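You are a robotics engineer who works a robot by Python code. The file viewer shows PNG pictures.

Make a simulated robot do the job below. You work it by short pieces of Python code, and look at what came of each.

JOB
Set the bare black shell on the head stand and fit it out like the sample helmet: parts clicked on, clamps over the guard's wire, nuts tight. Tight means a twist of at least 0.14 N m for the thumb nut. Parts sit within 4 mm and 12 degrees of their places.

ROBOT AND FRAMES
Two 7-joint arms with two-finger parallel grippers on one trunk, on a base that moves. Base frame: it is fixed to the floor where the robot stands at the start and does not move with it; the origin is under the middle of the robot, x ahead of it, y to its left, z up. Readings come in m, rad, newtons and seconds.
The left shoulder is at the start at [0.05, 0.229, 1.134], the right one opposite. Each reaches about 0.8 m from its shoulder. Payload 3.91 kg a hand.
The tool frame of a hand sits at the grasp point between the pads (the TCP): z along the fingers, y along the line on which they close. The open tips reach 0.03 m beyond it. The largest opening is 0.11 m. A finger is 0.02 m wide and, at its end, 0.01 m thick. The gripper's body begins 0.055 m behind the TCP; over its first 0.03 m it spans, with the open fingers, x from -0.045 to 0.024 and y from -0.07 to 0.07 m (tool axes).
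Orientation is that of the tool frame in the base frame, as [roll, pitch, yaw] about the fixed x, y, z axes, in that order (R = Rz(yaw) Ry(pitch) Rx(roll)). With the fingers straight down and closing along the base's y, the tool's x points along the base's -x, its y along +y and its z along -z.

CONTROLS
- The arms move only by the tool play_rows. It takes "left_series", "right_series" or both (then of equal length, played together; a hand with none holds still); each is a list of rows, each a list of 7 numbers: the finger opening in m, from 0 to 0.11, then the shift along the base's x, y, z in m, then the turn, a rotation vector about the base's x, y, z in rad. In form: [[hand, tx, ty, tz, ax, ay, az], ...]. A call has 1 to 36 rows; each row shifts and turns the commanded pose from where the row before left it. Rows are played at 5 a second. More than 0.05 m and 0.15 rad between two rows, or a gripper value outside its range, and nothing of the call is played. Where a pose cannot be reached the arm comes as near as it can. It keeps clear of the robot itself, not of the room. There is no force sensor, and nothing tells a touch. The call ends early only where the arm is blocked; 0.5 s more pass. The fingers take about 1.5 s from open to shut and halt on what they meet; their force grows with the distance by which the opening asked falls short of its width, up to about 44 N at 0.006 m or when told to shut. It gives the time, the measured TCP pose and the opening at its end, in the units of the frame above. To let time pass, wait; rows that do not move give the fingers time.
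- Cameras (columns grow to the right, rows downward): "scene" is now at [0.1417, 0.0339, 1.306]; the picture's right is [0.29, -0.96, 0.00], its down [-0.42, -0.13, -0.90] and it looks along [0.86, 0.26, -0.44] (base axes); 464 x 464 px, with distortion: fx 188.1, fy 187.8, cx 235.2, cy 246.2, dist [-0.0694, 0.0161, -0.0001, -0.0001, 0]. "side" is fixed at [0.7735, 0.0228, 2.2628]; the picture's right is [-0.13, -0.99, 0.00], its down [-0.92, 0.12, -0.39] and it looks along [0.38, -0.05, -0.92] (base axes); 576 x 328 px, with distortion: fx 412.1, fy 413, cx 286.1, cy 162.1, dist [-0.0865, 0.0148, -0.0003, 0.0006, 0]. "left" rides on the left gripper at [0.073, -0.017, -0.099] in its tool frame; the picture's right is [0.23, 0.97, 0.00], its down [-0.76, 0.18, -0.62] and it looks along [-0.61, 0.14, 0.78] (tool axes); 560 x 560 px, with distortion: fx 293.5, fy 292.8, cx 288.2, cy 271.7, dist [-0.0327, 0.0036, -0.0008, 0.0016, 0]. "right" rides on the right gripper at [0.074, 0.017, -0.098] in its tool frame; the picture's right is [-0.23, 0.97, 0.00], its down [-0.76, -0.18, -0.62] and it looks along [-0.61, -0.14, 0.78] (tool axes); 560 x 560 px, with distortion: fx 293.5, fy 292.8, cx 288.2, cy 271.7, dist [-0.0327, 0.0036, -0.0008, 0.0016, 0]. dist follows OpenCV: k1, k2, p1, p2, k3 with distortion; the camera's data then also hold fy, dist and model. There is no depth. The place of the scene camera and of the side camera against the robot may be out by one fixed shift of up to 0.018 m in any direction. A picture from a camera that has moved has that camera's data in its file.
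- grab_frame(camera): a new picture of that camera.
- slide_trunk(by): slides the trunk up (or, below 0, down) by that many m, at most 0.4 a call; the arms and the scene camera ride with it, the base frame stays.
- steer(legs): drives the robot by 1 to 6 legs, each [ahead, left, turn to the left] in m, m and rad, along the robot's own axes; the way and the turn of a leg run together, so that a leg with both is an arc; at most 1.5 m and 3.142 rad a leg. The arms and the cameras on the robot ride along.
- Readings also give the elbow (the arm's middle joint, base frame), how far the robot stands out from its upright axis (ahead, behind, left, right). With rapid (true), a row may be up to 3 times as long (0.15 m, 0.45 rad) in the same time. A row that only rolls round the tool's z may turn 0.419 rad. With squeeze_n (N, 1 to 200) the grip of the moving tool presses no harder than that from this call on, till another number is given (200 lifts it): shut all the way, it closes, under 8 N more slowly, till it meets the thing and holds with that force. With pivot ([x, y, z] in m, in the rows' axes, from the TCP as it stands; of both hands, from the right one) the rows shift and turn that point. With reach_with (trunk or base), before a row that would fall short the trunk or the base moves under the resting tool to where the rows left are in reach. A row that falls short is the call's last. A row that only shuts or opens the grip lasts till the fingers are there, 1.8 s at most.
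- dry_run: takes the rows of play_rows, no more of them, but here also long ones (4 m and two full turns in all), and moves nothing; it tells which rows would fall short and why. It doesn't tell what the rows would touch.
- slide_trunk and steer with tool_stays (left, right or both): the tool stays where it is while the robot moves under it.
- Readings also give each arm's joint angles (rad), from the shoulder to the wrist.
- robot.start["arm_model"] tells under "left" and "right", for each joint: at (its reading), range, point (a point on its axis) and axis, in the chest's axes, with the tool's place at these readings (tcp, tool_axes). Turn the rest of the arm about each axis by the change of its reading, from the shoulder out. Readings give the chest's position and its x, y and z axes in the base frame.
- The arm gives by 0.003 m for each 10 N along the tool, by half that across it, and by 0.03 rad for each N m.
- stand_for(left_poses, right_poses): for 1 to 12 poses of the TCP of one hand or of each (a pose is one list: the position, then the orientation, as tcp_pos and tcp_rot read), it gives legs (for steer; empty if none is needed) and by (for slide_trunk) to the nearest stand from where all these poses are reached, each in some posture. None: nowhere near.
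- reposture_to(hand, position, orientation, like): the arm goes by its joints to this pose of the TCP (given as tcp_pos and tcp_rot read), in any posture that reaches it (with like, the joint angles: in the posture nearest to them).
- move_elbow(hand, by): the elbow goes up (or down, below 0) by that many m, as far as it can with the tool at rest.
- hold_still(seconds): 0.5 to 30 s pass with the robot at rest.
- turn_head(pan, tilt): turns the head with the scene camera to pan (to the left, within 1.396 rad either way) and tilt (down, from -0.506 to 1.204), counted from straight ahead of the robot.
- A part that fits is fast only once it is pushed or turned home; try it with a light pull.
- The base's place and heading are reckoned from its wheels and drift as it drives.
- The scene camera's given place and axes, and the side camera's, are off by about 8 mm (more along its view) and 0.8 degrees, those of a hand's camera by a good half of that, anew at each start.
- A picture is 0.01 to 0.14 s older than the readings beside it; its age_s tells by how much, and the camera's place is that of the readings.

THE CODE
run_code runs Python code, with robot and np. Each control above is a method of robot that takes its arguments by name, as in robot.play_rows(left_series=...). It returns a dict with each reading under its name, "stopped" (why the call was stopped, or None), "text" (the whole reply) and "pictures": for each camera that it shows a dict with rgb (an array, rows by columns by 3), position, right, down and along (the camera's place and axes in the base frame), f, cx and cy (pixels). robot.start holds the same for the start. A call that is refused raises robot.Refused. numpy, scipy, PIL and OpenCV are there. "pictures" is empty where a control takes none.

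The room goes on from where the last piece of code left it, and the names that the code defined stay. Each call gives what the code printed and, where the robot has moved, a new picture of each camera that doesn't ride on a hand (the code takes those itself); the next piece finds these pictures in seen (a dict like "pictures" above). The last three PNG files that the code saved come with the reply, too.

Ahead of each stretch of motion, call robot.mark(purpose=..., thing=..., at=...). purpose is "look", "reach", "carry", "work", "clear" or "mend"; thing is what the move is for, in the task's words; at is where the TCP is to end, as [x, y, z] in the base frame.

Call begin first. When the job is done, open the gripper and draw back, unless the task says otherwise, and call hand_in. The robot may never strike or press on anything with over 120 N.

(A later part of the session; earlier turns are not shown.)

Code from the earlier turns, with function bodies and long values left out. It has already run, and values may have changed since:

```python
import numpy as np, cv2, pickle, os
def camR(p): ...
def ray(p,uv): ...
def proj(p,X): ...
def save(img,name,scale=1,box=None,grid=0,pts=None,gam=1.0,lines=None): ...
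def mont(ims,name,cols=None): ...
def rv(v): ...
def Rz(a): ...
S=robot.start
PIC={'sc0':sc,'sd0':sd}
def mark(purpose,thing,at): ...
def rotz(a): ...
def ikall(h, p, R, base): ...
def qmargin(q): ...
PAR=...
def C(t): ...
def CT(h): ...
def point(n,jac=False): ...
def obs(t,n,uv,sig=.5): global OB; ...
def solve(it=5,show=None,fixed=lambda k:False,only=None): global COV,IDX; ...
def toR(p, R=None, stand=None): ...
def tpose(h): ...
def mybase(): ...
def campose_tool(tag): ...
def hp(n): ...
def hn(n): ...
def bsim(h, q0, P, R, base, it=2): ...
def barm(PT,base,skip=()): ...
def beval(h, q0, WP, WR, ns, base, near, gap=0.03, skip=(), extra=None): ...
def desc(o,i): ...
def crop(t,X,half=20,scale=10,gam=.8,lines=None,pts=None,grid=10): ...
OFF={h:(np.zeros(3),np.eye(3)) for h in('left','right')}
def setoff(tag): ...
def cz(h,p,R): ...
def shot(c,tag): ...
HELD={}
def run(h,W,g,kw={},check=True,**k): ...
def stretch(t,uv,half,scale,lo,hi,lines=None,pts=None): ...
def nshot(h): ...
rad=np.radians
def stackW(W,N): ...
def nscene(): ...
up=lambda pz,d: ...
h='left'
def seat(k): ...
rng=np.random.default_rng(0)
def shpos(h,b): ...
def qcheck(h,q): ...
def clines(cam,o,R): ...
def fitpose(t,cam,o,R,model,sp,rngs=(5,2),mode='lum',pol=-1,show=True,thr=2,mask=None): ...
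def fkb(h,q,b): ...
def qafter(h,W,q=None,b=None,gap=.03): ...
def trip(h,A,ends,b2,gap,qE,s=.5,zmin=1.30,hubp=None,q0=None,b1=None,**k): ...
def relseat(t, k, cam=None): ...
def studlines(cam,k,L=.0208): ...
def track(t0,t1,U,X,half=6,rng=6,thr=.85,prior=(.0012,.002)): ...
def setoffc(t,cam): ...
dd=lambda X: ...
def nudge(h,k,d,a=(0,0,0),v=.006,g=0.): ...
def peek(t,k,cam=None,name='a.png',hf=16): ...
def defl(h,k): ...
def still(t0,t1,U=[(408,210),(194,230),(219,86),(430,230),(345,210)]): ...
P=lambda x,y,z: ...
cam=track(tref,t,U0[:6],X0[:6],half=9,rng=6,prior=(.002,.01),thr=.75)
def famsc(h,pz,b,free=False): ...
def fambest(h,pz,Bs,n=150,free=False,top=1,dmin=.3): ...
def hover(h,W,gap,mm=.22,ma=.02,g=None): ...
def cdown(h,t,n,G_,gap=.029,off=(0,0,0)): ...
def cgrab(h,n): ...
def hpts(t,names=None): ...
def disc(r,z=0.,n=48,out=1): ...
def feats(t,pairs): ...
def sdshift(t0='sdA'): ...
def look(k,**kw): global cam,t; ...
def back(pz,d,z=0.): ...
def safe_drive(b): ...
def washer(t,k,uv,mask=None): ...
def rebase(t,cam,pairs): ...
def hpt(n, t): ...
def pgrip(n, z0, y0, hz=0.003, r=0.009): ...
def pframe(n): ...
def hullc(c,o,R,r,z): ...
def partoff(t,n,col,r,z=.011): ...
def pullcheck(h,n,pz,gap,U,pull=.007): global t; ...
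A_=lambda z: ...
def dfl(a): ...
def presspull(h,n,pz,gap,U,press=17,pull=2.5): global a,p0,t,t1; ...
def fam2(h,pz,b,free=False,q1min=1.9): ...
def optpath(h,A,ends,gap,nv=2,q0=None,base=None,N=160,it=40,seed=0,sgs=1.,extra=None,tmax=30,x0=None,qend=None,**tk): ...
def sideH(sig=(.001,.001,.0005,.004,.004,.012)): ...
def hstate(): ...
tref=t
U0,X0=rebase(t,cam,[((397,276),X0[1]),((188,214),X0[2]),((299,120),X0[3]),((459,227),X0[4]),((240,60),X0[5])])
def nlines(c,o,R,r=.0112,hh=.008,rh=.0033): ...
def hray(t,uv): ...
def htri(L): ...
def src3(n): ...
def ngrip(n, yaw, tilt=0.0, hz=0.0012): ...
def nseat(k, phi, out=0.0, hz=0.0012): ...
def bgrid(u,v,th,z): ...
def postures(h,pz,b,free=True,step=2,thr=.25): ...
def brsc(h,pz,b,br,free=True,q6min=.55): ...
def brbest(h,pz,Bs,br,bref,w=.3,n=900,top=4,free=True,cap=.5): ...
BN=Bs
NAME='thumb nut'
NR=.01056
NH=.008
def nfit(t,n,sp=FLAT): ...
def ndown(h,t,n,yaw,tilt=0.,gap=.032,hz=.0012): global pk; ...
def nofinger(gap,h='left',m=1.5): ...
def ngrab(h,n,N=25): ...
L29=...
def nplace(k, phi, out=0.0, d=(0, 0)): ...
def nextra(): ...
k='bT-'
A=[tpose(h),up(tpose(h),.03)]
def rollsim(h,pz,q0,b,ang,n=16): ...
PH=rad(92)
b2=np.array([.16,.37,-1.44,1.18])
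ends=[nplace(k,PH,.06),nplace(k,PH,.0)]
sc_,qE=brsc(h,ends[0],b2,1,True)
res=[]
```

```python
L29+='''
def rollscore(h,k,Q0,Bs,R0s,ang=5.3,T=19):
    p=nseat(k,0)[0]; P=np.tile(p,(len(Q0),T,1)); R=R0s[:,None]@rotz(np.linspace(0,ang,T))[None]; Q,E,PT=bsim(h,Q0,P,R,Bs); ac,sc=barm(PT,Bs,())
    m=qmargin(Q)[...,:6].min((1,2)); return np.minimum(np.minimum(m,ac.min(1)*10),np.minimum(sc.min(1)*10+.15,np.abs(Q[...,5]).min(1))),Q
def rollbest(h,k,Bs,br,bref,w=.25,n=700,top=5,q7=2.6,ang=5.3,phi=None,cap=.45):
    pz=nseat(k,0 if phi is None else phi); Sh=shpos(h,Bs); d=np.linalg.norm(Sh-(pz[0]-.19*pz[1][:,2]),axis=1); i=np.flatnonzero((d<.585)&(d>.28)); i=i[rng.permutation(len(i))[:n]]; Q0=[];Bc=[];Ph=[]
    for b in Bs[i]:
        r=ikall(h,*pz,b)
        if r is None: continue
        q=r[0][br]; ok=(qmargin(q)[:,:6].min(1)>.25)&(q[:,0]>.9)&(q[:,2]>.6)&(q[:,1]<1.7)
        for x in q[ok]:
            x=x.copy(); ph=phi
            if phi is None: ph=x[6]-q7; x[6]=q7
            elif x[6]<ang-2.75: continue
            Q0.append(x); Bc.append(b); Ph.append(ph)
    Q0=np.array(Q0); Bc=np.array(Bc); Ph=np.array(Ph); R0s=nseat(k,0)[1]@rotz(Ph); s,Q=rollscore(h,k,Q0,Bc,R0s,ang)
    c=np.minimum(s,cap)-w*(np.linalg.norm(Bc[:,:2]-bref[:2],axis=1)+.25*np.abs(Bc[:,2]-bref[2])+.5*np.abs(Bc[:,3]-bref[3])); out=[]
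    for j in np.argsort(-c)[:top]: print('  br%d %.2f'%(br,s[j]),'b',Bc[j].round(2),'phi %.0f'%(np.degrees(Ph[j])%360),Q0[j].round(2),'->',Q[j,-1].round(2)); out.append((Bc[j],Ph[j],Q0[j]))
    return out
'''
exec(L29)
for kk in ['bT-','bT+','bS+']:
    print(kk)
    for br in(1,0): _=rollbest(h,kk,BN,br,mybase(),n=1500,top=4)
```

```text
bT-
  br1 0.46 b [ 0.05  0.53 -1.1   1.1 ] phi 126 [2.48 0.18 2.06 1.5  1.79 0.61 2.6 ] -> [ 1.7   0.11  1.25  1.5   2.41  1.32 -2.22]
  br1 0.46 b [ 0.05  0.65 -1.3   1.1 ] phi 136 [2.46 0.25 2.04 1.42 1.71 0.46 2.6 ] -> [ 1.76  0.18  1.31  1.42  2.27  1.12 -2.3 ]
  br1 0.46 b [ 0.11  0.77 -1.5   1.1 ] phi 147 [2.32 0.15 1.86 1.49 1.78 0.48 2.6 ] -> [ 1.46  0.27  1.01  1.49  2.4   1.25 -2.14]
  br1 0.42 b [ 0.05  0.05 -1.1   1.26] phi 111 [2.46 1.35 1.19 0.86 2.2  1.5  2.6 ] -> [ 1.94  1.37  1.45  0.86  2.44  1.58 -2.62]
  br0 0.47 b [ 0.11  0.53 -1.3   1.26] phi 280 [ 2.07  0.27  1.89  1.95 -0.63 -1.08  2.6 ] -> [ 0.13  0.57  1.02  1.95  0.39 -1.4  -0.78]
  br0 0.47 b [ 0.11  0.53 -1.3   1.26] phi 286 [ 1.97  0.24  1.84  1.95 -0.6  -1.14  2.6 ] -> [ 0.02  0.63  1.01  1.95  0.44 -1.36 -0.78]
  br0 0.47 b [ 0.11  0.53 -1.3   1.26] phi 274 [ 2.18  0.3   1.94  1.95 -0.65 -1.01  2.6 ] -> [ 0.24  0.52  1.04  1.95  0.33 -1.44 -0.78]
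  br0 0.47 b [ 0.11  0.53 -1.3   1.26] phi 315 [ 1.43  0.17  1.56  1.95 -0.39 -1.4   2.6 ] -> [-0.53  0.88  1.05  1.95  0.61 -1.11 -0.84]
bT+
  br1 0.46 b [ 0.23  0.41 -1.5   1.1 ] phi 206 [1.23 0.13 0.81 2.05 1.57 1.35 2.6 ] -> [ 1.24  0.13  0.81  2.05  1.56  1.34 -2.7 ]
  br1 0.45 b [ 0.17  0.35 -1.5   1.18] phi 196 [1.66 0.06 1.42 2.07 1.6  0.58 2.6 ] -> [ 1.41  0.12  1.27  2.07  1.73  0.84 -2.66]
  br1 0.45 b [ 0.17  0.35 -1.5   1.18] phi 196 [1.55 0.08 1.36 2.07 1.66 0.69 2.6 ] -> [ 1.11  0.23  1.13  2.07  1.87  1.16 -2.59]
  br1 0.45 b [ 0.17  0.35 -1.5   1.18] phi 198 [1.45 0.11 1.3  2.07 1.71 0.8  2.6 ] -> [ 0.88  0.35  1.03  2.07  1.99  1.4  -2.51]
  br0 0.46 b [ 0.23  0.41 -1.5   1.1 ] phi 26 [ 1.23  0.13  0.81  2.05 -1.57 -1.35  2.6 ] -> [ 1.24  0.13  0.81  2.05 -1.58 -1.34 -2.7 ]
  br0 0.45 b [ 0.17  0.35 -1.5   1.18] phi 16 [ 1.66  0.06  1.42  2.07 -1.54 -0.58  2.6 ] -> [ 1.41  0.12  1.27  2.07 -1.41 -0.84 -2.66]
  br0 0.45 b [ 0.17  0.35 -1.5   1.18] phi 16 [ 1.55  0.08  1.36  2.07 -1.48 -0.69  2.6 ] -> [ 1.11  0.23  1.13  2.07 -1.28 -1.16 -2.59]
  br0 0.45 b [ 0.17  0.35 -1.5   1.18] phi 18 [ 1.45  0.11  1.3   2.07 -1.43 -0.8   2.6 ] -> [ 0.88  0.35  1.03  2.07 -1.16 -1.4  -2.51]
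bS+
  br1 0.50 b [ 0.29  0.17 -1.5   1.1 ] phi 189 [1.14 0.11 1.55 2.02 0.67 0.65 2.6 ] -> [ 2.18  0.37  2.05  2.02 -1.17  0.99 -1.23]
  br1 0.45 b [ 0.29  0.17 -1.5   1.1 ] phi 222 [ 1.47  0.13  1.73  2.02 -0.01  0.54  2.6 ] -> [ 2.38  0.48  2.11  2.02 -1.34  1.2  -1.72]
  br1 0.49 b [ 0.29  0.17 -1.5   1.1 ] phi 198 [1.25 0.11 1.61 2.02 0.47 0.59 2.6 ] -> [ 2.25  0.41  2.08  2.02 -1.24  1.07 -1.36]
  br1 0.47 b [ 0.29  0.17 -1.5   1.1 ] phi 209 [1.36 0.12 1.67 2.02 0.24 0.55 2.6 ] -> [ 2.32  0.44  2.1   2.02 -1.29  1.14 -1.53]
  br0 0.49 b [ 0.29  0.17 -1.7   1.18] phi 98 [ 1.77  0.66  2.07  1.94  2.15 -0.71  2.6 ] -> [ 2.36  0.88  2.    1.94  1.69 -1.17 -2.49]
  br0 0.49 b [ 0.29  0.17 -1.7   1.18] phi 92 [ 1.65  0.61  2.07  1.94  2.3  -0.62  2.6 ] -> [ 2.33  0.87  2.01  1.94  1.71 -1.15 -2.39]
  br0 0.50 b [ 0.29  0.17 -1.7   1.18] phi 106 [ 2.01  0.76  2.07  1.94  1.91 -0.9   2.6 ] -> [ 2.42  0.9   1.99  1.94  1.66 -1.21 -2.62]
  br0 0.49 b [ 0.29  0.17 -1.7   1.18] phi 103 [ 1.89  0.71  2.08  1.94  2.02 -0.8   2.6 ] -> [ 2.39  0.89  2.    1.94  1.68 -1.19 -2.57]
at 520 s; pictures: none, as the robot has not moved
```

```python
PH=rad(115); b2=np.array([.09,.5,-1.25,1.18]); ends=[nplace(k,PH,.06),nplace(k,PH,.0)]
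sc_,qE=brsc(h,ends[0],b2,1,True); print(sc_,qE); postures(h,ends[0],b2,step=1,thr=.33)
```

```text
0.4894154199840921 [2.476  0.1552 1.731  2.0239 2.1123 0.9774 2.3756]
  br 0 0.38 [ 2.58  0.18  1.79  2.02 -1.05 -0.88 -0.84] elbow [0.44 0.39 1.43] clear 0.138
  br 0 0.49 [ 2.48  0.16  1.73  2.02 -1.03 -0.98 -0.77] elbow [0.45 0.37 1.42] clear 0.138
  br 0 0.49 [ 2.37  0.14  1.68  2.02 -1.   -1.07 -0.7 ] elbow [0.45 0.34 1.4 ] clear 0.138
  br 0 0.49 [ 2.26  0.13  1.62  2.02 -0.96 -1.17 -0.63] elbow [0.46 0.32 1.37] clear 0.138
  br 0 0.49 [ 2.15  0.13  1.56  2.02 -0.92 -1.26 -0.56] elbow [0.46 0.3  1.35] clear 0.138
  br 0 0.49 [ 2.04  0.13  1.5   2.02 -0.87 -1.35 -0.48] elbow [0.47 0.29 1.32] clear 0.138
  br 0 0.49 [ 1.93  0.15  1.45  2.02 -0.82 -1.43 -0.41] elbow [0.47 0.28 1.29] clear 0.138
  br 0 0.49 [ 1.82  0.16  1.39  2.02 -0.76 -1.51 -0.33] elbow [0.48 0.27 1.26] clear 0.138
  br 0 0.42 [ 1.71  0.18  1.34  2.02 -0.7  -1.58 -0.24] elbow [0.49 0.27 1.23] clear 0.138
  br 0 0.35 [ 1.6   0.21  1.29  2.02 -0.63 -1.65 -0.15] elbow [0.5  0.27 1.19] clear 0.138
  br 0 0.45 [ 2.34  2.11 -1.66  2.02  0.9  -1.29  1.67] elbow [0.55 0.71 1.08] clear 0.138
  br 0 0.46 [ 2.13  2.11 -1.55  2.02  0.95 -1.21  1.74] elbow [0.55 0.73 1.11] clear 0.138
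  br 0 0.45 [ 1.92  2.12 -1.44  2.02  0.98 -1.11  1.81] elbow [0.54 0.74 1.13] clear 0.138
  br 0 0.43 [ 1.71  2.14 -1.34  2.02  1.02 -1.02  1.88] elbow [0.53 0.75 1.16] clear 0.138
  br 0 0.40 [ 1.52  2.16 -1.25  2.02  1.04 -0.92  1.95] elbow [0.53 0.76 1.19] clear 0.138
  br 0 0.36 [ 1.34  2.2  -1.18  2.02  1.06 -0.82  2.02] elbow [0.52 0.76 1.23] clear 0.138
  br 1 0.38 [2.58 0.18 1.79 2.02 2.09 0.88 2.3 ] elbow [0.44 0.39 1.43] clear 0.138
  br 1 0.49 [2.48 0.16 1.73 2.02 2.11 0.98 2.38] elbow [0.45 0.37 1.42] clear 0.138
  br 1 0.49 [2.37 0.14 1.68 2.02 2.14 1.07 2.45] elbow [0.45 0.34 1.4 ] clear 0.138
  br 1 0.49 [2.26 0.13 1.62 2.02 2.18 1.17 2.51] elbow [0.46 0.32 1.37] clear 0.138
  br 1 0.49 [2.15 0.13 1.56 2.02 2.22 1.26 2.59] elbow [0.46 0.3  1.35] clear 0.138
  br 1 0.49 [2.04 0.13 1.5  2.02 2.27 1.35 2.66] elbow [0.47 0.29 1.32] clear 0.138
  br 1 0.49 [1.93 0.15 1.45 2.02 2.32 1.43 2.73] elbow [0.47 0.28 1.29] clear 0.138
  br 1 0.48 [1.82 0.16 1.39 2.02 2.38 1.51 2.81] elbow [0.48 0.27 1.26] clear 0.138
  br 1 0.42 [1.71 0.18 1.34 2.02 2.45 1.58 2.9 ] elbow [0.49 0.27 1.23] clear 0.138
  br 1 0.35 [1.6  0.21 1.29 2.02 2.52 1.65 2.99] elbow [0.5  0.27 1.19] clear 0.138
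  br 1 0.45 [ 2.34  2.11 -1.66  2.02 -2.24  1.29 -1.47] elbow [0.55 0.71 1.08] clear 0.138
  br 1 0.46 [ 2.13  2.11 -1.55  2.02 -2.2   1.21 -1.4 ] elbow [0.55 0.73 1.11] clear 0.138
  br 1 0.45 [ 1.92  2.12 -1.44  2.02 -2.16  1.11 -1.33] elbow [0.54 0.74 1.13] clear 0.138
  br 1 0.43 [ 1.71  2.14 -1.34  2.02 -2.12  1.02 -1.26] elbow [0.53 0.75 1.16] clear 0.138
  br 1 0.40 [ 1.52  2.16 -1.25  2.02 -2.1   0.92 -1.19] elbow [0.53 0.76 1.19] clear 0.138
  br 1 0.36 [ 1.34  2.2  -1.18  2.02 -2.08  0.82 -1.12] elbow [0.52 0.76 1.23] clear 0.138
at 520 s; pictures: none, as the robot has not moved
```

```python
PH=rad(125); b2=np.array([.07,.52,-1.2,1.18]); ends=[nplace(k,PH,.06),nplace(k,PH,.0)]
sc_,qE=brsc(h,ends[0],b2,1,True); print(sc_,qE)
qend=lambda Q,Bb:rollscore(h,k,Q,Bb,np.tile(ends[1][1],(len(Q),1,1)),5.2,13)[0]/.33
res=[]
for s_,sd in[(.5,0),(.65,1)]:
    r=trip(h,A,ends,b2,.021,qE,s=s_,seed=sd,it=45,tmax=55,extra=nextra(),wd=.1,m=1.1,qend=qend); res.append(r); print(r['s'],r['q'].round(2),r['qe'].round(2))
for r in res: rollsim(h,ends[1],r['qe'],r['b2'],5.3)
```

```text
0.5240109080292745 [2.443  0.1291 1.8448 1.9251 2.1292 0.8847 2.2582]
cem 45 its best 0.725
m 1.11 arm 1.73 self 6.74 body 1.28 fing 3.58 err 1.50 el 1.43 rows 17 q [2.53 0.59 1.54 1.1  1.58 1.59 0.47]
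m 1.12 arm 5.52 self 6.85 body 5.55 fing 1.34 err 1.50 el 2.20 rows 19 q [2.54 0.79 1.71 1.21 1.81 1.   2.38]
[1. 1. 1. 1. 1. 1.] b2 [-0.015  0.286 -1.13   1.18 ] drive 0.63 hub [ 1.269 -0.037  1.264] -> [0.777 0.294 1.263]
1.0 [2.53 0.59 1.54 1.1  1.58 1.59 0.47] [2.54 0.79 1.71 1.21 1.81 1.   2.38]
cem 45 its best 0.722
m 1.11 arm 1.73 self 7.46 body 1.02 fing 2.91 err 1.49 el 1.35 rows 20 q [2.6  0.75 1.49 0.87 1.72 1.44 0.91]
m 1.11 arm 5.52 self 7.02 body 5.37 fing 1.34 err 1.49 el 2.00 rows 16 q [2.57 0.76 1.75 1.26 1.8  0.9  2.36]
[1. 1. 1. 1. 1. 1.] b2 [-0.02   0.336 -1.181  1.18 ] drive 0.63 hub [ 1.339 -0.013  1.296] -> [0.832 0.347 1.295]
1.0 [2.6  0.75 1.49 0.87 1.72 1.44 0.91] [2.57 0.76 1.75 1.26 1.8  0.9  2.36]
roll m 1.64 arm 5.52 self 7.51 body 9.37 fing 3.75 err 1.50 el 2.41 rows 39 q [ 1.71  0.79  1.41  1.21  2.58  1.48 -2.56] dq [-0.83  0.01 -0.3  -0.    0.77  0.49 -4.93]
roll m 1.83 arm 5.52 self 7.36 body 9.37 fing 3.75 err 1.50 el 2.52 rows 39 q [ 1.7   0.75  1.41  1.26  2.57  1.44 -2.53] dq [-0.87 -0.01 -0.33 -0.    0.77  0.54 -4.9 ]
at 520 s; pictures: none, as the robot has not moved
```

```python
PH=rad(115); b2=np.array([.08,.42,-1.25,1.18]); ends=[nplace(k,PH,.06),nplace(k,PH,.0)]
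sc_,qE=brsc(h,ends[0],b2,1,True); print(sc_,qE)
qend=lambda Q,Bb:np.minimum(rollscore(h,k,Q,Bb,np.tile(ends[1][1],(len(Q),1,1)),5.2,13)[0]/.25,(Bb[:,0]-.02)/.03)
res=[]
for s_,sd in[(.5,2),(.6,3)]:
    r=trip(h,A,ends,b2,.021,qE,s=s_,seed=sd,it=45,tmax=55,extra=nextra(),wd=.25,m=1.1,qend=qend); res.append(r); print(r['s'],r['q'].round(2),r['qe'].round(2))
for r in res: rollsim(h,ends[1],r['qe'],r['b2'],5.3)
```

```text
0.5453793903480284 [2.4011 0.3291 1.5138 1.9679 2.067  1.2462 2.39  ]
cem 45 its best 0.639
m 1.11 arm 1.73 self 6.79 body 1.06 fing 3.65 err 1.50 el 1.52 rows 16 q [2.58 0.6  1.22 1.26 1.58 1.66 0.14]
m 1.11 arm 5.52 self 6.91 body 6.13 fing 1.34 err 1.50 el 2.60 rows 21 q [2.66 0.73 1.48 1.5  1.84 1.21 2.35]
[1. 1. 1. 1. 1. 1.] b2 [ 0.064  0.214 -1.115  1.18 ] drive 0.55 hub [1.274 0.094 1.271] -> [0.816 0.358 1.27 ]
1.0 [2.58 0.6  1.22 1.26 1.58 1.66 0.14] [2.66 0.73 1.48 1.5  1.84 1.21 2.35]
cem 45 its best 0.639
m 1.10 arm 1.73 self 6.75 body 1.08 fing 3.65 err 1.49 el 1.52 rows 21 q [2.61 0.59 1.22 1.37 1.72 1.55 0.6 ]
m 1.10 arm 5.52 self 6.53 body 6.24 fing 1.34 err 1.50 el 3.00 rows 17 q [2.67 0.7  1.49 1.54 1.85 1.18 2.34]
[1. 1. 1. 1. 1. 1.] b2 [ 0.064  0.237 -1.141  1.18 ] drive 0.54 hub [1.291 0.11  1.275] -> [0.829 0.381 1.274]
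1.0 [2.61 0.59 1.22 1.37 1.72 1.55 0.6 ] [2.67 0.7  1.49 1.54 1.85 1.18 2.34]
roll m 1.85 arm 5.52 self 7.36 body 9.37 fing 3.75 err 1.50 el 3.12 rows 39 q [ 1.7   0.83  1.38  1.5   2.59  1.78 -2.54] dq [-0.95  0.1  -0.1  -0.    0.75  0.56 -4.89]
roll m 1.93 arm 5.52 self 7.26 body 9.37 fing 3.75 err 1.50 el 3.22 rows 39 q [ 1.68  0.81  1.38  1.54  2.6   1.78 -2.52] dq [-1.    0.11 -0.11 -0.    0.76  0.6  -4.85]
at 520 s; pictures: none, as the robot has not moved
```

```python
r=res[1]; open('lib29.py','w').write(L29)
mark('carry',NAME,toR(ends[1][0]))
run(h,r['W1'],0.); qcheck(h,r['q']); print('gap',S[h+'_finger_gap'])
t=safe_drive(r['b2']); ts=nscene()
mont([save(PIC[t],None,1.4,gam=.7),save(PIC[ts],None,1.7,gam=.7)],'a.png')
```

```text
left at [1.2777 0.1076 1.2745] meas-cmd mm [-0.7 -0.1 -0. ] deg [-0.11 -0.25  0.02] gap 0.021 q [2.62 0.57 1.24 1.39 1.7  1.53 0.58] elb [0.94 0.1  1.4 ] cz 1.1807
q diff [ 0.01 -0.01  0.01  0.02 -0.01 -0.02 -0.01] margin 0.34
gap 0.021
drive clearance 0.043
legs [[-0.131 -0.439  0.323]] base [ 0.0692  0.2416 -1.1556  1.1823] stand 25 t 529.3
l199
at 529 s; pictures: scene, side, a.png
```

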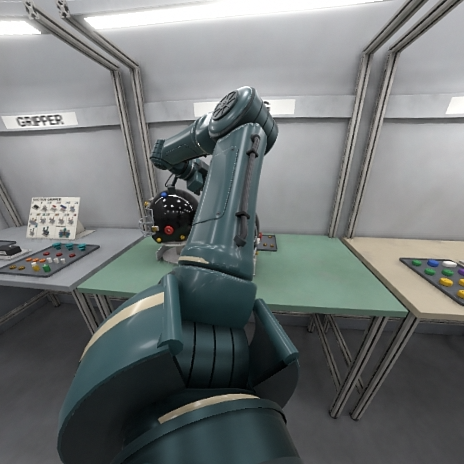

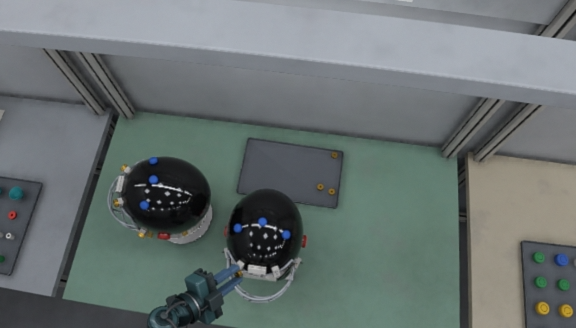

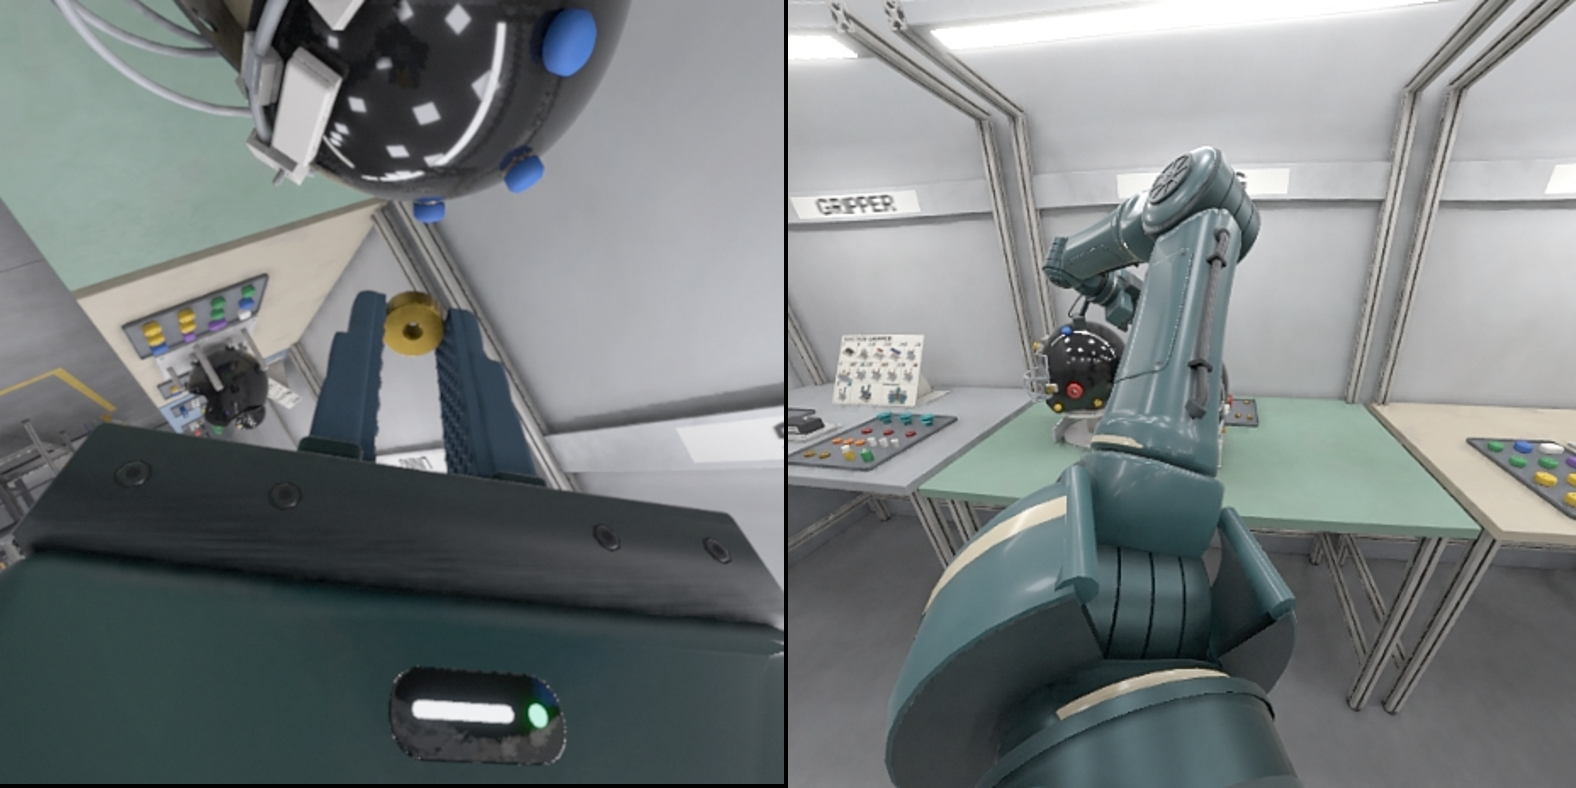

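```python
print(sdshift())
x=hpts(t); print(x)
print([k_ for k_ in PAR if k_[0] in('p','hp','lp','L')][:80])
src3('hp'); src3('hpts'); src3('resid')
```

```text
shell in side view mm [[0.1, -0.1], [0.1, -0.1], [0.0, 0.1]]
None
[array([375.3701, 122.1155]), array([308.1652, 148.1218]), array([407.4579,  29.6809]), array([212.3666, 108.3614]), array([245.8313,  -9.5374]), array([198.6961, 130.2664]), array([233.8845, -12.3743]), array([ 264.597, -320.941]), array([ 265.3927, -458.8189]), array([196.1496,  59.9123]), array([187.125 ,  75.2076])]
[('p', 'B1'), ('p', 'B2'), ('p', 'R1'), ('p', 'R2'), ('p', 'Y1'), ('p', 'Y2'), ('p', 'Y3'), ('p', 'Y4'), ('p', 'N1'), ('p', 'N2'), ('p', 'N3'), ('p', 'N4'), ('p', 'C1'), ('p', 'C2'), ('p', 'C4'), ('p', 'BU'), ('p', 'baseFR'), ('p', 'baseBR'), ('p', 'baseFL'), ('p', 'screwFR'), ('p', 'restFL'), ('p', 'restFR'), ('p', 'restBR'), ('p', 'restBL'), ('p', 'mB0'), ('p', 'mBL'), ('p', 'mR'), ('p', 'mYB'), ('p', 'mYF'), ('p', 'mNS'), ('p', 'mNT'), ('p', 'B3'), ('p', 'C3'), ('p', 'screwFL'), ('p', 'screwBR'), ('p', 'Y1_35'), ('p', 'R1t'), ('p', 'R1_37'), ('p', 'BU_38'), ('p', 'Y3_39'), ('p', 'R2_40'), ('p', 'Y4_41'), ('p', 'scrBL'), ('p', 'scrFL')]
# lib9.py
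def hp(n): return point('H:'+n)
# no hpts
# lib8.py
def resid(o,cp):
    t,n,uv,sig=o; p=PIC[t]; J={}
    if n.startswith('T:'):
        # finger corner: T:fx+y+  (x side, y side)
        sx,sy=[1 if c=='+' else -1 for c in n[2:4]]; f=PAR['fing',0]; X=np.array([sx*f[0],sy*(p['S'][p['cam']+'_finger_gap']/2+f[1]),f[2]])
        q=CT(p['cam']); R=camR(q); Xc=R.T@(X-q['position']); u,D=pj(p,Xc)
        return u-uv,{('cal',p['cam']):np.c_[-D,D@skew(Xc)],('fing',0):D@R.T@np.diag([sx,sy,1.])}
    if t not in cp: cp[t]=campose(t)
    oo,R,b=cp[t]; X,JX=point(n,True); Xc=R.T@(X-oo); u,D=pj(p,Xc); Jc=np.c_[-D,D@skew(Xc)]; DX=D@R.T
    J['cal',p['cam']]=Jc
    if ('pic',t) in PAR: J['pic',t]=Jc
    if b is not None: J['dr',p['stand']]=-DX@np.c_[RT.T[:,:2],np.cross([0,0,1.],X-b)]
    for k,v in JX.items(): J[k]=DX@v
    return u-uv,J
at 529 s; pictures: none, as the robot has not moved
```

```python
c=C(t); nm=['v0t','vSt+','vSt-','bTt+']; pts=[proj(c,hp(n)) for n in nm]; print(np.round(pts,1))
mont([crop(t,u,25,7,.8,pts=[u]) for u in pts],'a.png',cols=4)
```

```text
[[375.4 122.1]
 [308.2 148.1]
 [407.5  29.7]
 [198.7 130.3]]
at 529 s; pictures: a.png
```

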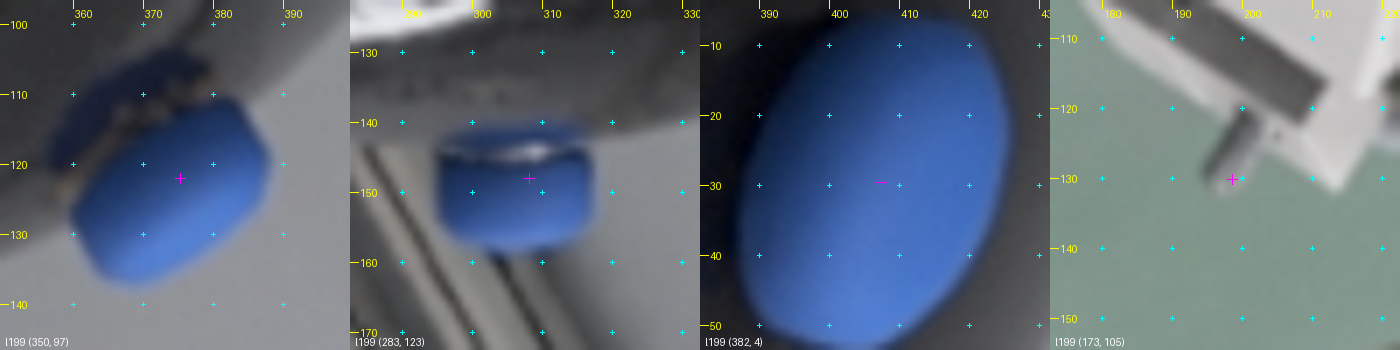

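```python
obs(t,'H:bTt+',(196.8,130.6),.7); solve(3,show=(t,)); hstate()
ends=[nplace(k,PH,.045),nplace(k,PH,.0)]
W,q,s=optpath(h,[tpose(h)],ends,.021,nv=1,it=30,tmax=25,extra=nextra(),m=1.1)
t=hover(h,W[:-1],.021,g=0.)
c=C(t); o,G=seat(k)
mont([crop(t,(290,190),100,3.9,.8,grid=20),crop(t,(290,190),100,3.9,.8,lines=clines(c,o,G)[:2]+studlines(c,k)[:1]+nlines(CT(h),*HELD[h]),grid=0)],'a.png')
```

```text
l199 1 rms 0.01 worst H:bTt+ [0. 0.] | nuis [0. 0. 0.] [-0.  0.  0.]
H [0.9959 0.3248 1.0746] [-0.01  0.13 -0.18] base [ 0.0709  0.2416 -1.1557  1.1823]
1.00 m 1.13 arm 5.52 self 6.62 body 8.63 fing 1.35 err 1.50 el 2.95 rows 17 q [2.68 0.69 1.48 1.58 1.86 1.19 2.31]
1 m 0.26 arm 0.138 self 6.62 err 1.5 [2.71 0.54 1.25 1.55 1.74 1.44 1.64] {}
2 m 0.24 arm 0.138 self 6.67 err 1.5 [2.73 0.64 1.36 1.66 1.81 1.28 2.3 ] {}
left at [0.8205 0.41   1.1728] meas-cmd mm [ 2.  -1.1 -0.1] deg [ 0.04 -0.36 -0.08] gap 0.021 q [2.68 0.65 1.37 1.65 1.84 1.31 2.31] elb [0.51 0.28 1.4 ] cz 1.1804
q diff [-0.04  0.01  0.   -0.02  0.03  0.03  0.01] margin 0.29
l200
at 534 s; pictures: scene, side, a.png
```

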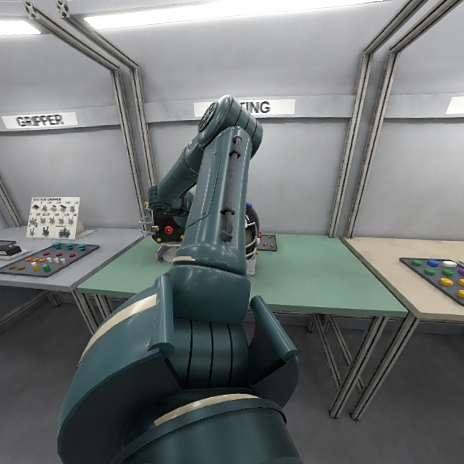

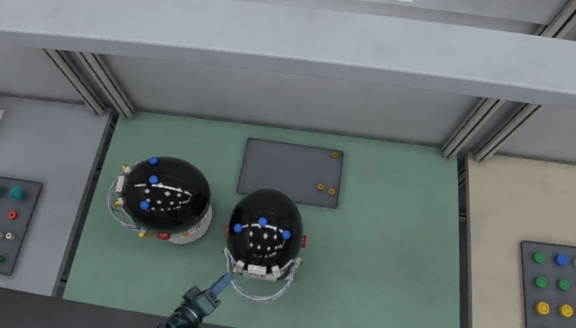

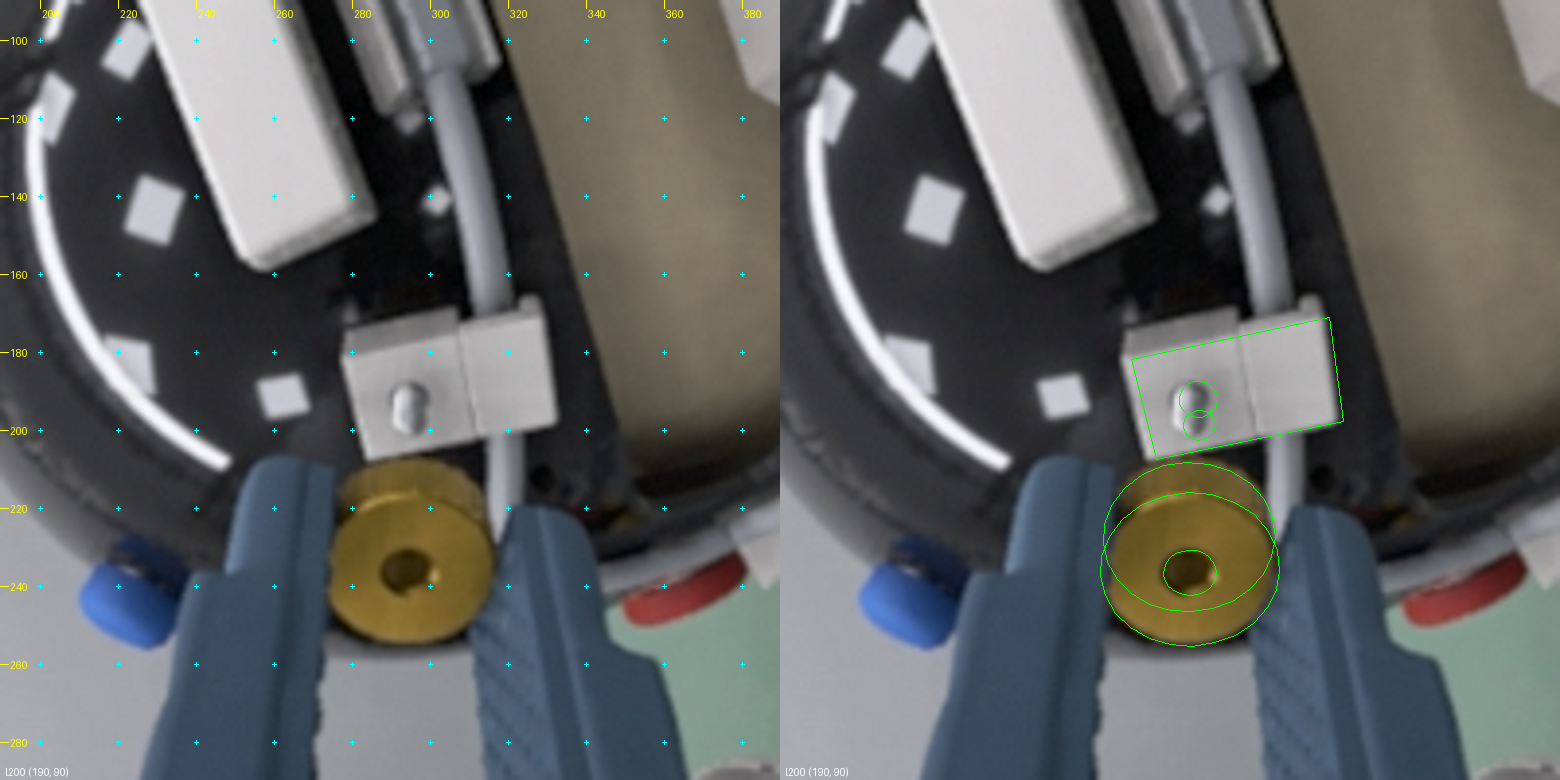

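```python
print(proj(c,hp('bTt-')),proj(c,hp('bTt+')))
mont([stretch(t,(294,194),16,24,90,250),stretch(t,(294,194),16,24,90,250,lines=clines(c,o,G)[:2]+studlines(c,k)[:1],pts=[proj(c,hp('bTt-'))])],'a.png')
save(PIC[t],'b.png',2,gam=.7,grid=40,pts=[proj(c,hp(n)) for n in['bTt+','bTt-','vSt-','v0t']])
```

```text
[297.0503 198.4451] [225.2151  10.2838]
at 534 s; pictures: a.png, b.png
```

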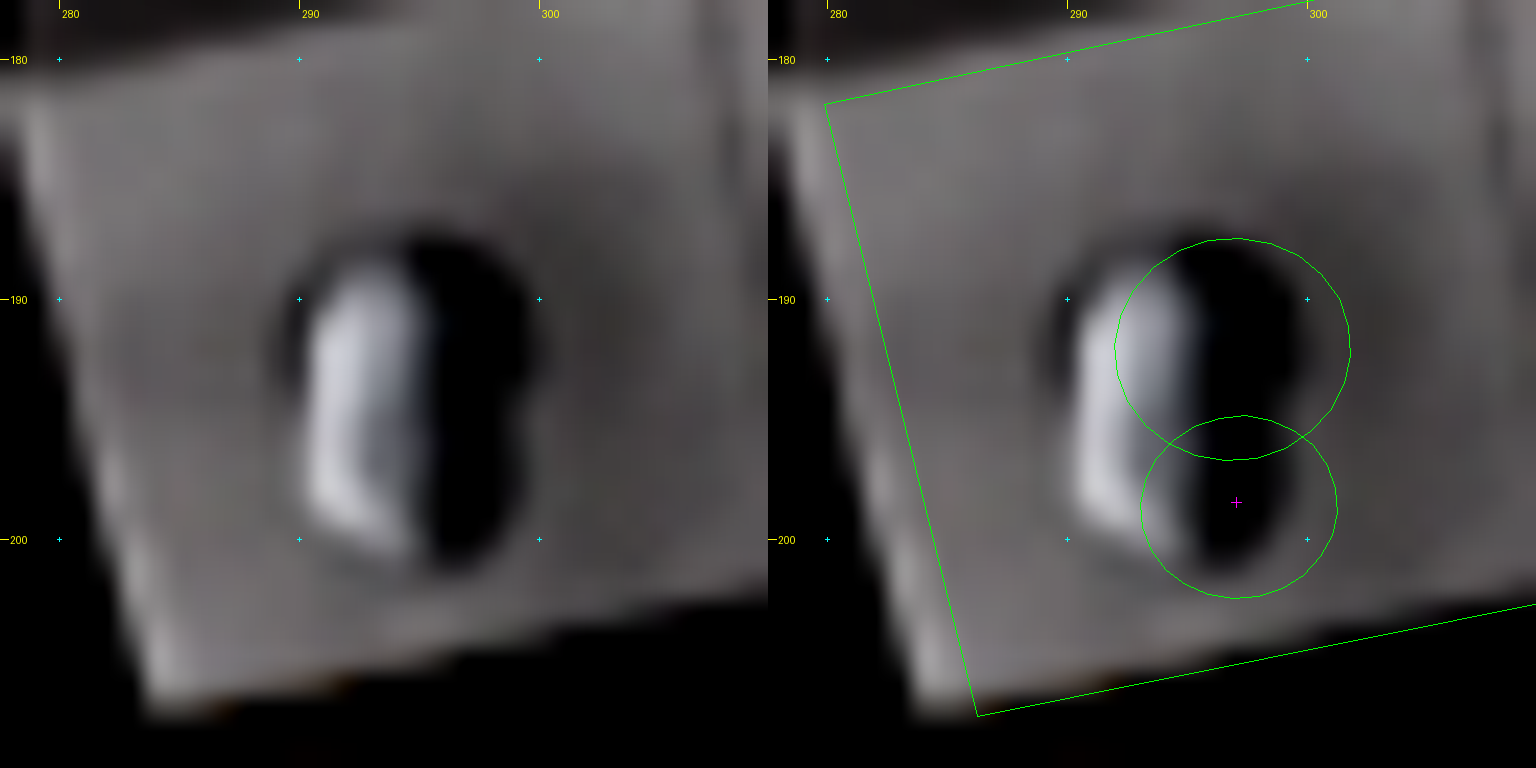

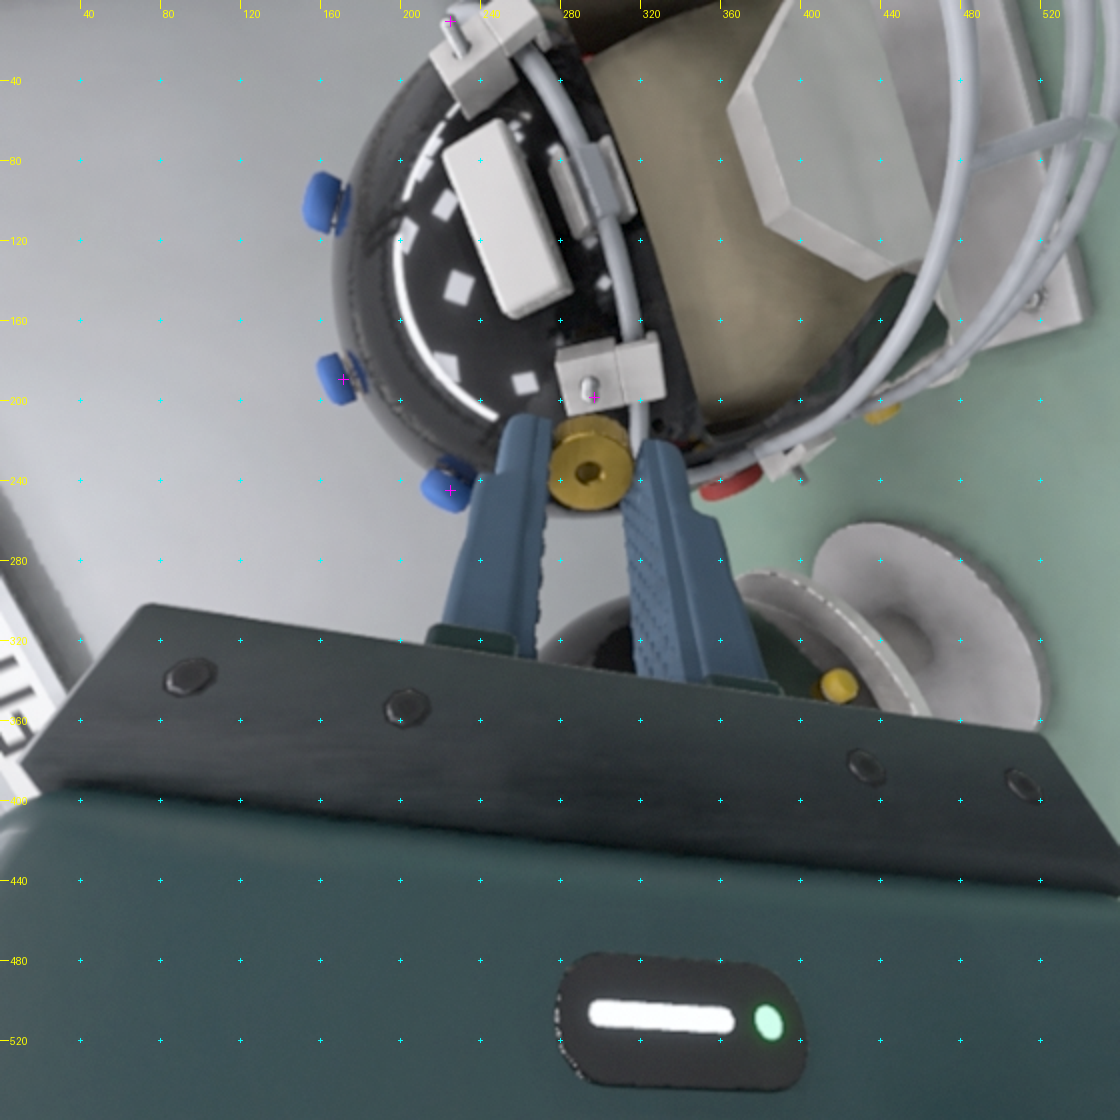

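```python
print([(n,proj(c,point(n)).round(1)) for n in['H:bTt+','H:bSt-','scrFL','screwFL']])
mont([crop(t,proj(c,point(n)),16,16,.9,pts=[proj(c,point(n))],grid=5) for n in['H:bTt+','H:bSt-','scrFL']],'a.png')
```

```text
[('H:bTt+', array([225.2,  10.3])), ('H:bSt-', array([403.8, 241.7])), ('scrFL', array([514.8, 131.6])), ('screwFL', array([516.5, 149.6]))]
at 534 s; pictures: a.png
```

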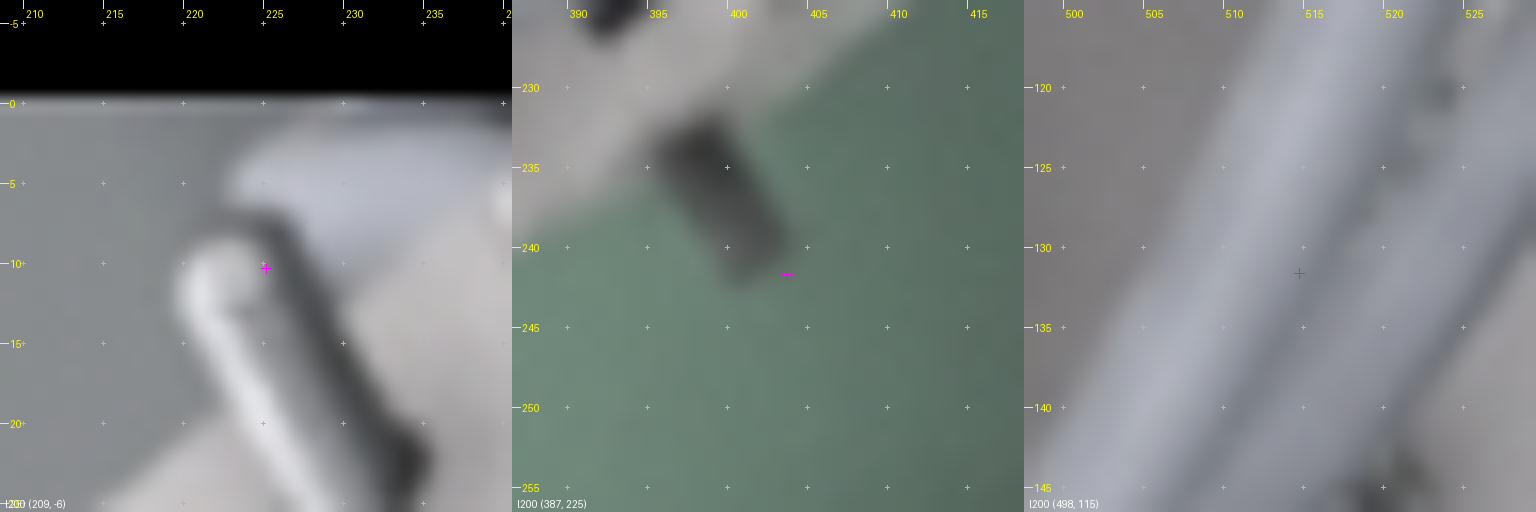

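```python
obs(t,'H:bTt-',(294.7,198.1),.2); obs(t,'H:bTt+',(223.0,10.3),.4); obs(t,'H:bSt-',(402.3,241.2),.5); solve(4,show=(t,)); hstate()
c=C(t); o,G=seat(k)
L29+='''
def nrel(t,k,cam=None):
    p,R=campose_tool(t)
    if cam is not None: Q=camR(cam)@camR(C(t)).T; p=cam['position']+Q@(p-C(t)['position']); R=Q@R
    c,F=HELD[PIC[t]['cam']]; o,G=seat(k); d=p+R@c-o-G[:,2]*.0113; a=G.T@R@F[:,2]; print(t,'nut over clamp mm',(G.T@d*1e3).round(2),'in tool xy',(R.T@(d-G[:,2]*(d@G[:,2]))*1e3)[:2].round(2),'tilt',np.degrees(a[:2]).round(1)); return G.T@d*1e3
def npeek(t,k,cam=None,name='a.png',hf=50):
    u=proj(CT(h),HELD[h][0])+[0,-8]; s=385/hf; cam=cam or C(t)
    mont([crop(t,u,hf,s,.7,grid=0),crop(t,u,hf,s,.7,lines=nlines(CT(h),*HELD[h])+studlines(cam,k)[:1]+clines(cam,*seat(k))[:1],grid=0)],name)
def nlook(k,**kw):
    global t,cam
    t=nshot(h); nrel(t,k); cam=track(tref,t,U0,X0,**{**dict(half=8,rng=5,prior=(.0015,.004),thr=.8),**kw}); d=nrel(t,k,cam); npeek(t,k,cam); return d
def nhold(t,sp=(.001,.0005,.0005,.005,.005,1e-4)):
    c,F=HELD[h]; P,N=disc(NR,NH); c1,F1,U=fitpose(t,CT(h),c,F,(P,N),sp,mode='yel2',pol=0,rngs=(3,1.5),mask=nofinger(PIC[t]['S'][h+'_finger_gap'])); print((c1*1e3).round(2),F1[:,2].round(3)); return c1,F1
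'''
exec(L29)
nrel(t,k); nhold(t)
o2,G2=seat('bT+'); cl=lambda o,G,x,y,z:o+G@np.array([x,y,z])*1e-3
cands=[cl(o,G,22.2,8.75,11.3),cl(o,G,-8.8,8.75,11.3),cl(o,G,7,8.75,11.3),cl(o2,G2,-8.8,-8.75,0),cl(o2,G2,-8.8,8.75,11.3)]
print([proj(c,x).round(1) for x in cands]); print([k_ for k_ in PAR if 'H:' in str(k_) or k_[0]=='l'][:40]); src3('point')
npeek(t,k)
```

```text
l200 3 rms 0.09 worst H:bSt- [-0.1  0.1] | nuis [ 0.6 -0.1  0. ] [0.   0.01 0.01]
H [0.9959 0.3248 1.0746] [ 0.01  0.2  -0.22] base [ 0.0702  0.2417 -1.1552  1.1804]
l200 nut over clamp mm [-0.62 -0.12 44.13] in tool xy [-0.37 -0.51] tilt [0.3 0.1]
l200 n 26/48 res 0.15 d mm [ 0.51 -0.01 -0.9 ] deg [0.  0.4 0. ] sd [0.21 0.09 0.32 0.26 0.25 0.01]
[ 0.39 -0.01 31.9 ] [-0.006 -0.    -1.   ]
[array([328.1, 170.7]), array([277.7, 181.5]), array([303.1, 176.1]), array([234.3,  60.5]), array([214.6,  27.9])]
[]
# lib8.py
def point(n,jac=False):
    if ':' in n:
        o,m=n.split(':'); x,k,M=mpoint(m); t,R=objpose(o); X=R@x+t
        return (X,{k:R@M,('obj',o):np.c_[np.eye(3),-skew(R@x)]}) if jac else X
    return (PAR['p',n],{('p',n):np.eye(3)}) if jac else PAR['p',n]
at 534 s; pictures: a.png
```

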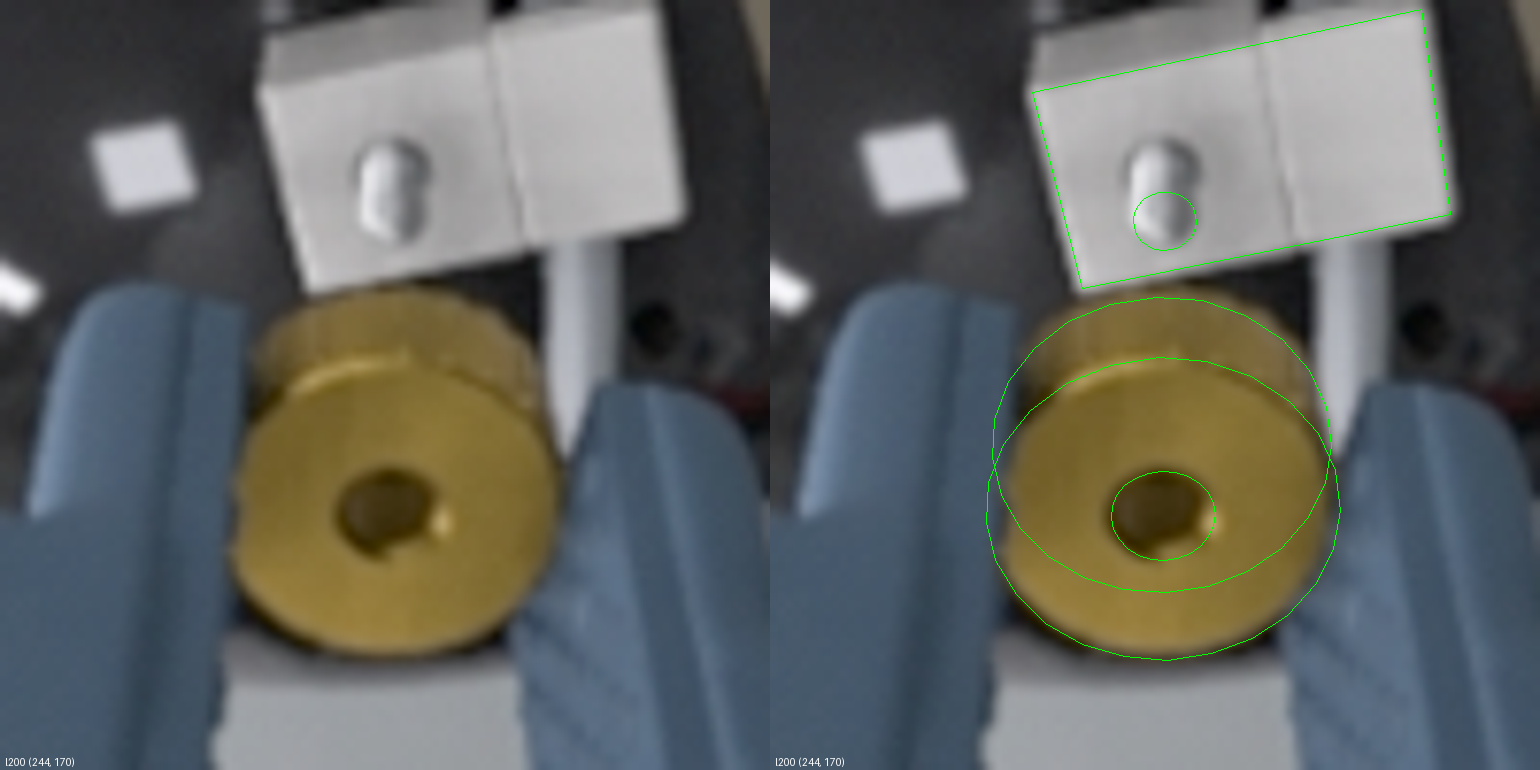

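```python
HELD[h]=(np.array([.00085,0,.0312]),HELD[h][1])
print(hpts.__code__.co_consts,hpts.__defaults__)
print([k_ for k_ in PAR if k_[0] not in('p','pic','dr')])
```

```text
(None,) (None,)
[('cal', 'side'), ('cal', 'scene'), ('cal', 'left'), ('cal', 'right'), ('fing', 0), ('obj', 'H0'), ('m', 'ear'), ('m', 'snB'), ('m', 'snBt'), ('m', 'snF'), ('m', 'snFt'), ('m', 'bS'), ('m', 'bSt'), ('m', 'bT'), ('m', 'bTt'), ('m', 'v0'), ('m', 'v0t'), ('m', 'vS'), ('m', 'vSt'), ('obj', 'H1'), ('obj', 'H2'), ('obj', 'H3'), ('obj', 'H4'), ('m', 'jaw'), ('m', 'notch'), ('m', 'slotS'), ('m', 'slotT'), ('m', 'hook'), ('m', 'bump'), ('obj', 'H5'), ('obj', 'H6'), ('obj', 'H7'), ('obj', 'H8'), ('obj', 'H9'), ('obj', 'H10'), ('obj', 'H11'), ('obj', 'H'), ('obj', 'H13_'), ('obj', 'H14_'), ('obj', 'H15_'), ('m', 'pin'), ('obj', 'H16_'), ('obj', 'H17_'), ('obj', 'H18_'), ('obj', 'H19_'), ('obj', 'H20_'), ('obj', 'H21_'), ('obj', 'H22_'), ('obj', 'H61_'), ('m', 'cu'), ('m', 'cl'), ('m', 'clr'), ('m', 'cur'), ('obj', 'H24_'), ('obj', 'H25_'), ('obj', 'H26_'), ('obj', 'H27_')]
at 534 s; pictures: none, as the robot has not moved
```

```python
L29+='''
def onpl(t,uv,o,n):
    p,d=ray(C(t),np.array(uv,float)); return p+d*((o-p)@n)/(d@n)
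def cl(k,x,y,z): o,G=seat(k); return o+G@np.array([x,y,z])*1e-3
def reff(t,pairs):
    global tref,U0,X0
    tref=t; U0=[np.array(u,float) for u,X in pairs]; X0=feats(t,pairs)[1]
def nin(k,out,v=.012,d=(0,0),lead=.012):
    pz=nplace(k,PH,out,d); run(h,[tpose(h),cz(h,*nplace(k,PH,out+lead,d)),cz(h,*pz)],0.,v=v)
'''
exec(L29)
nb=hn('bump'); ob=hp('bump')+nb*.011; print(proj(c,ob))
prs=[(u,onpl(t,u,ob,nb)) for u in[(256,157),(281,143),(222,78),(249,61)]]+[((328,170),cl(k,22.2,8.75,11.3)),((278,179),cl(k,-8.8,8.75,8)),((234,57),cl('bT+',-8.8,-8.75,0)),((306,107),hp('hook')+hn('hook')*.008)]
reff(t,prs); print([ (np.linalg.norm(x-c['position'])*1e3).round() for x in X0])
shot('side','sdA'); setoff(t); nin(k,.013); d=nlook(k)
```

```text
[251.518  109.5568]
Traceback (most recent call last):
  File "code544", line 13, in <module>
    prs=[(u,onpl(t,u,ob,nb)) for u in[(256,157),(281,143),(222,78),(249,61)]]+[((328,170),cl(k,22.2,8.75,11.3)),((278,179),cl(k,-8.8,8.75,8)),((234,57),cl('bT+',-8.8,-8.75,0)),((306,107),hp('hook')+hn('hook')*.008)]
                                                                                                                                                                                                      ~~^^^^^^^^
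KeyError: 'hook'
at 534 s; pictures: none, as the robot has not moved
```

```python
prs=[(u,onpl(t,u,ob,nb)) for u in[(256,157),(281,143),(222,78),(249,61)]]+[((328,170),cl(k,22.2,8.75,11.3)),((278,179),cl(k,-8.8,8.75,8)),((234,57),cl('bT+',-8.8,-8.75,0)),((306,107),hp('hook')+nb*.006)]
reff(t,prs); print([ (np.linalg.norm(x-c['position'])*1e3).round() for x in X0])
shot('side','sdA'); setoff(t); nin(k,.013); d=nlook(k)
```

```text
[np.float64(185.0), np.float64(182.0), np.float64(201.0), np.float64(198.0), np.float64(186.0), np.float64(191.0), np.float64(221.0), np.float64(188.0)]
offset cmd-true mm [-1.6  1.  -0.3] deg [-0.08  0.33  0.05]
left at [0.8433 0.3965 1.1558] meas-cmd mm [ 1.9 -0.  -2.4] deg [ 0.17 -0.16 -0.07] gap 0.021 q [2.65 0.68 1.44 1.59 1.87 1.25 2.33] elb [0.52 0.29 1.38] cz 1.1804
l201 nut over clamp mm [ 2.11 -0.59 13.13] in tool xy [0.36 2.16] tilt [-0.2 -0. ]
[ 1.3 -0.6] 0.99 [ 2.8 -0.5] 0.99 [ 3.  -0.3] 0.89 [ 2.8 -1. ] 0.98 [ 2.2 -1.7] 0.99 [ 2.1 -2. ] 0.94 [2.4 0.4] 0.97 [ 3.1 -0.4] 0.97 
cam corr [-0.3  0.1  1.6] [ 0.03  0.02 -0.05] res 0.42
l201 nut over clamp mm [ 0.88 -0.41 14.06] in tool xy [0.   0.97] tilt [-0.2 -0.1]
at 535 s; pictures: scene, side, a.png
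```

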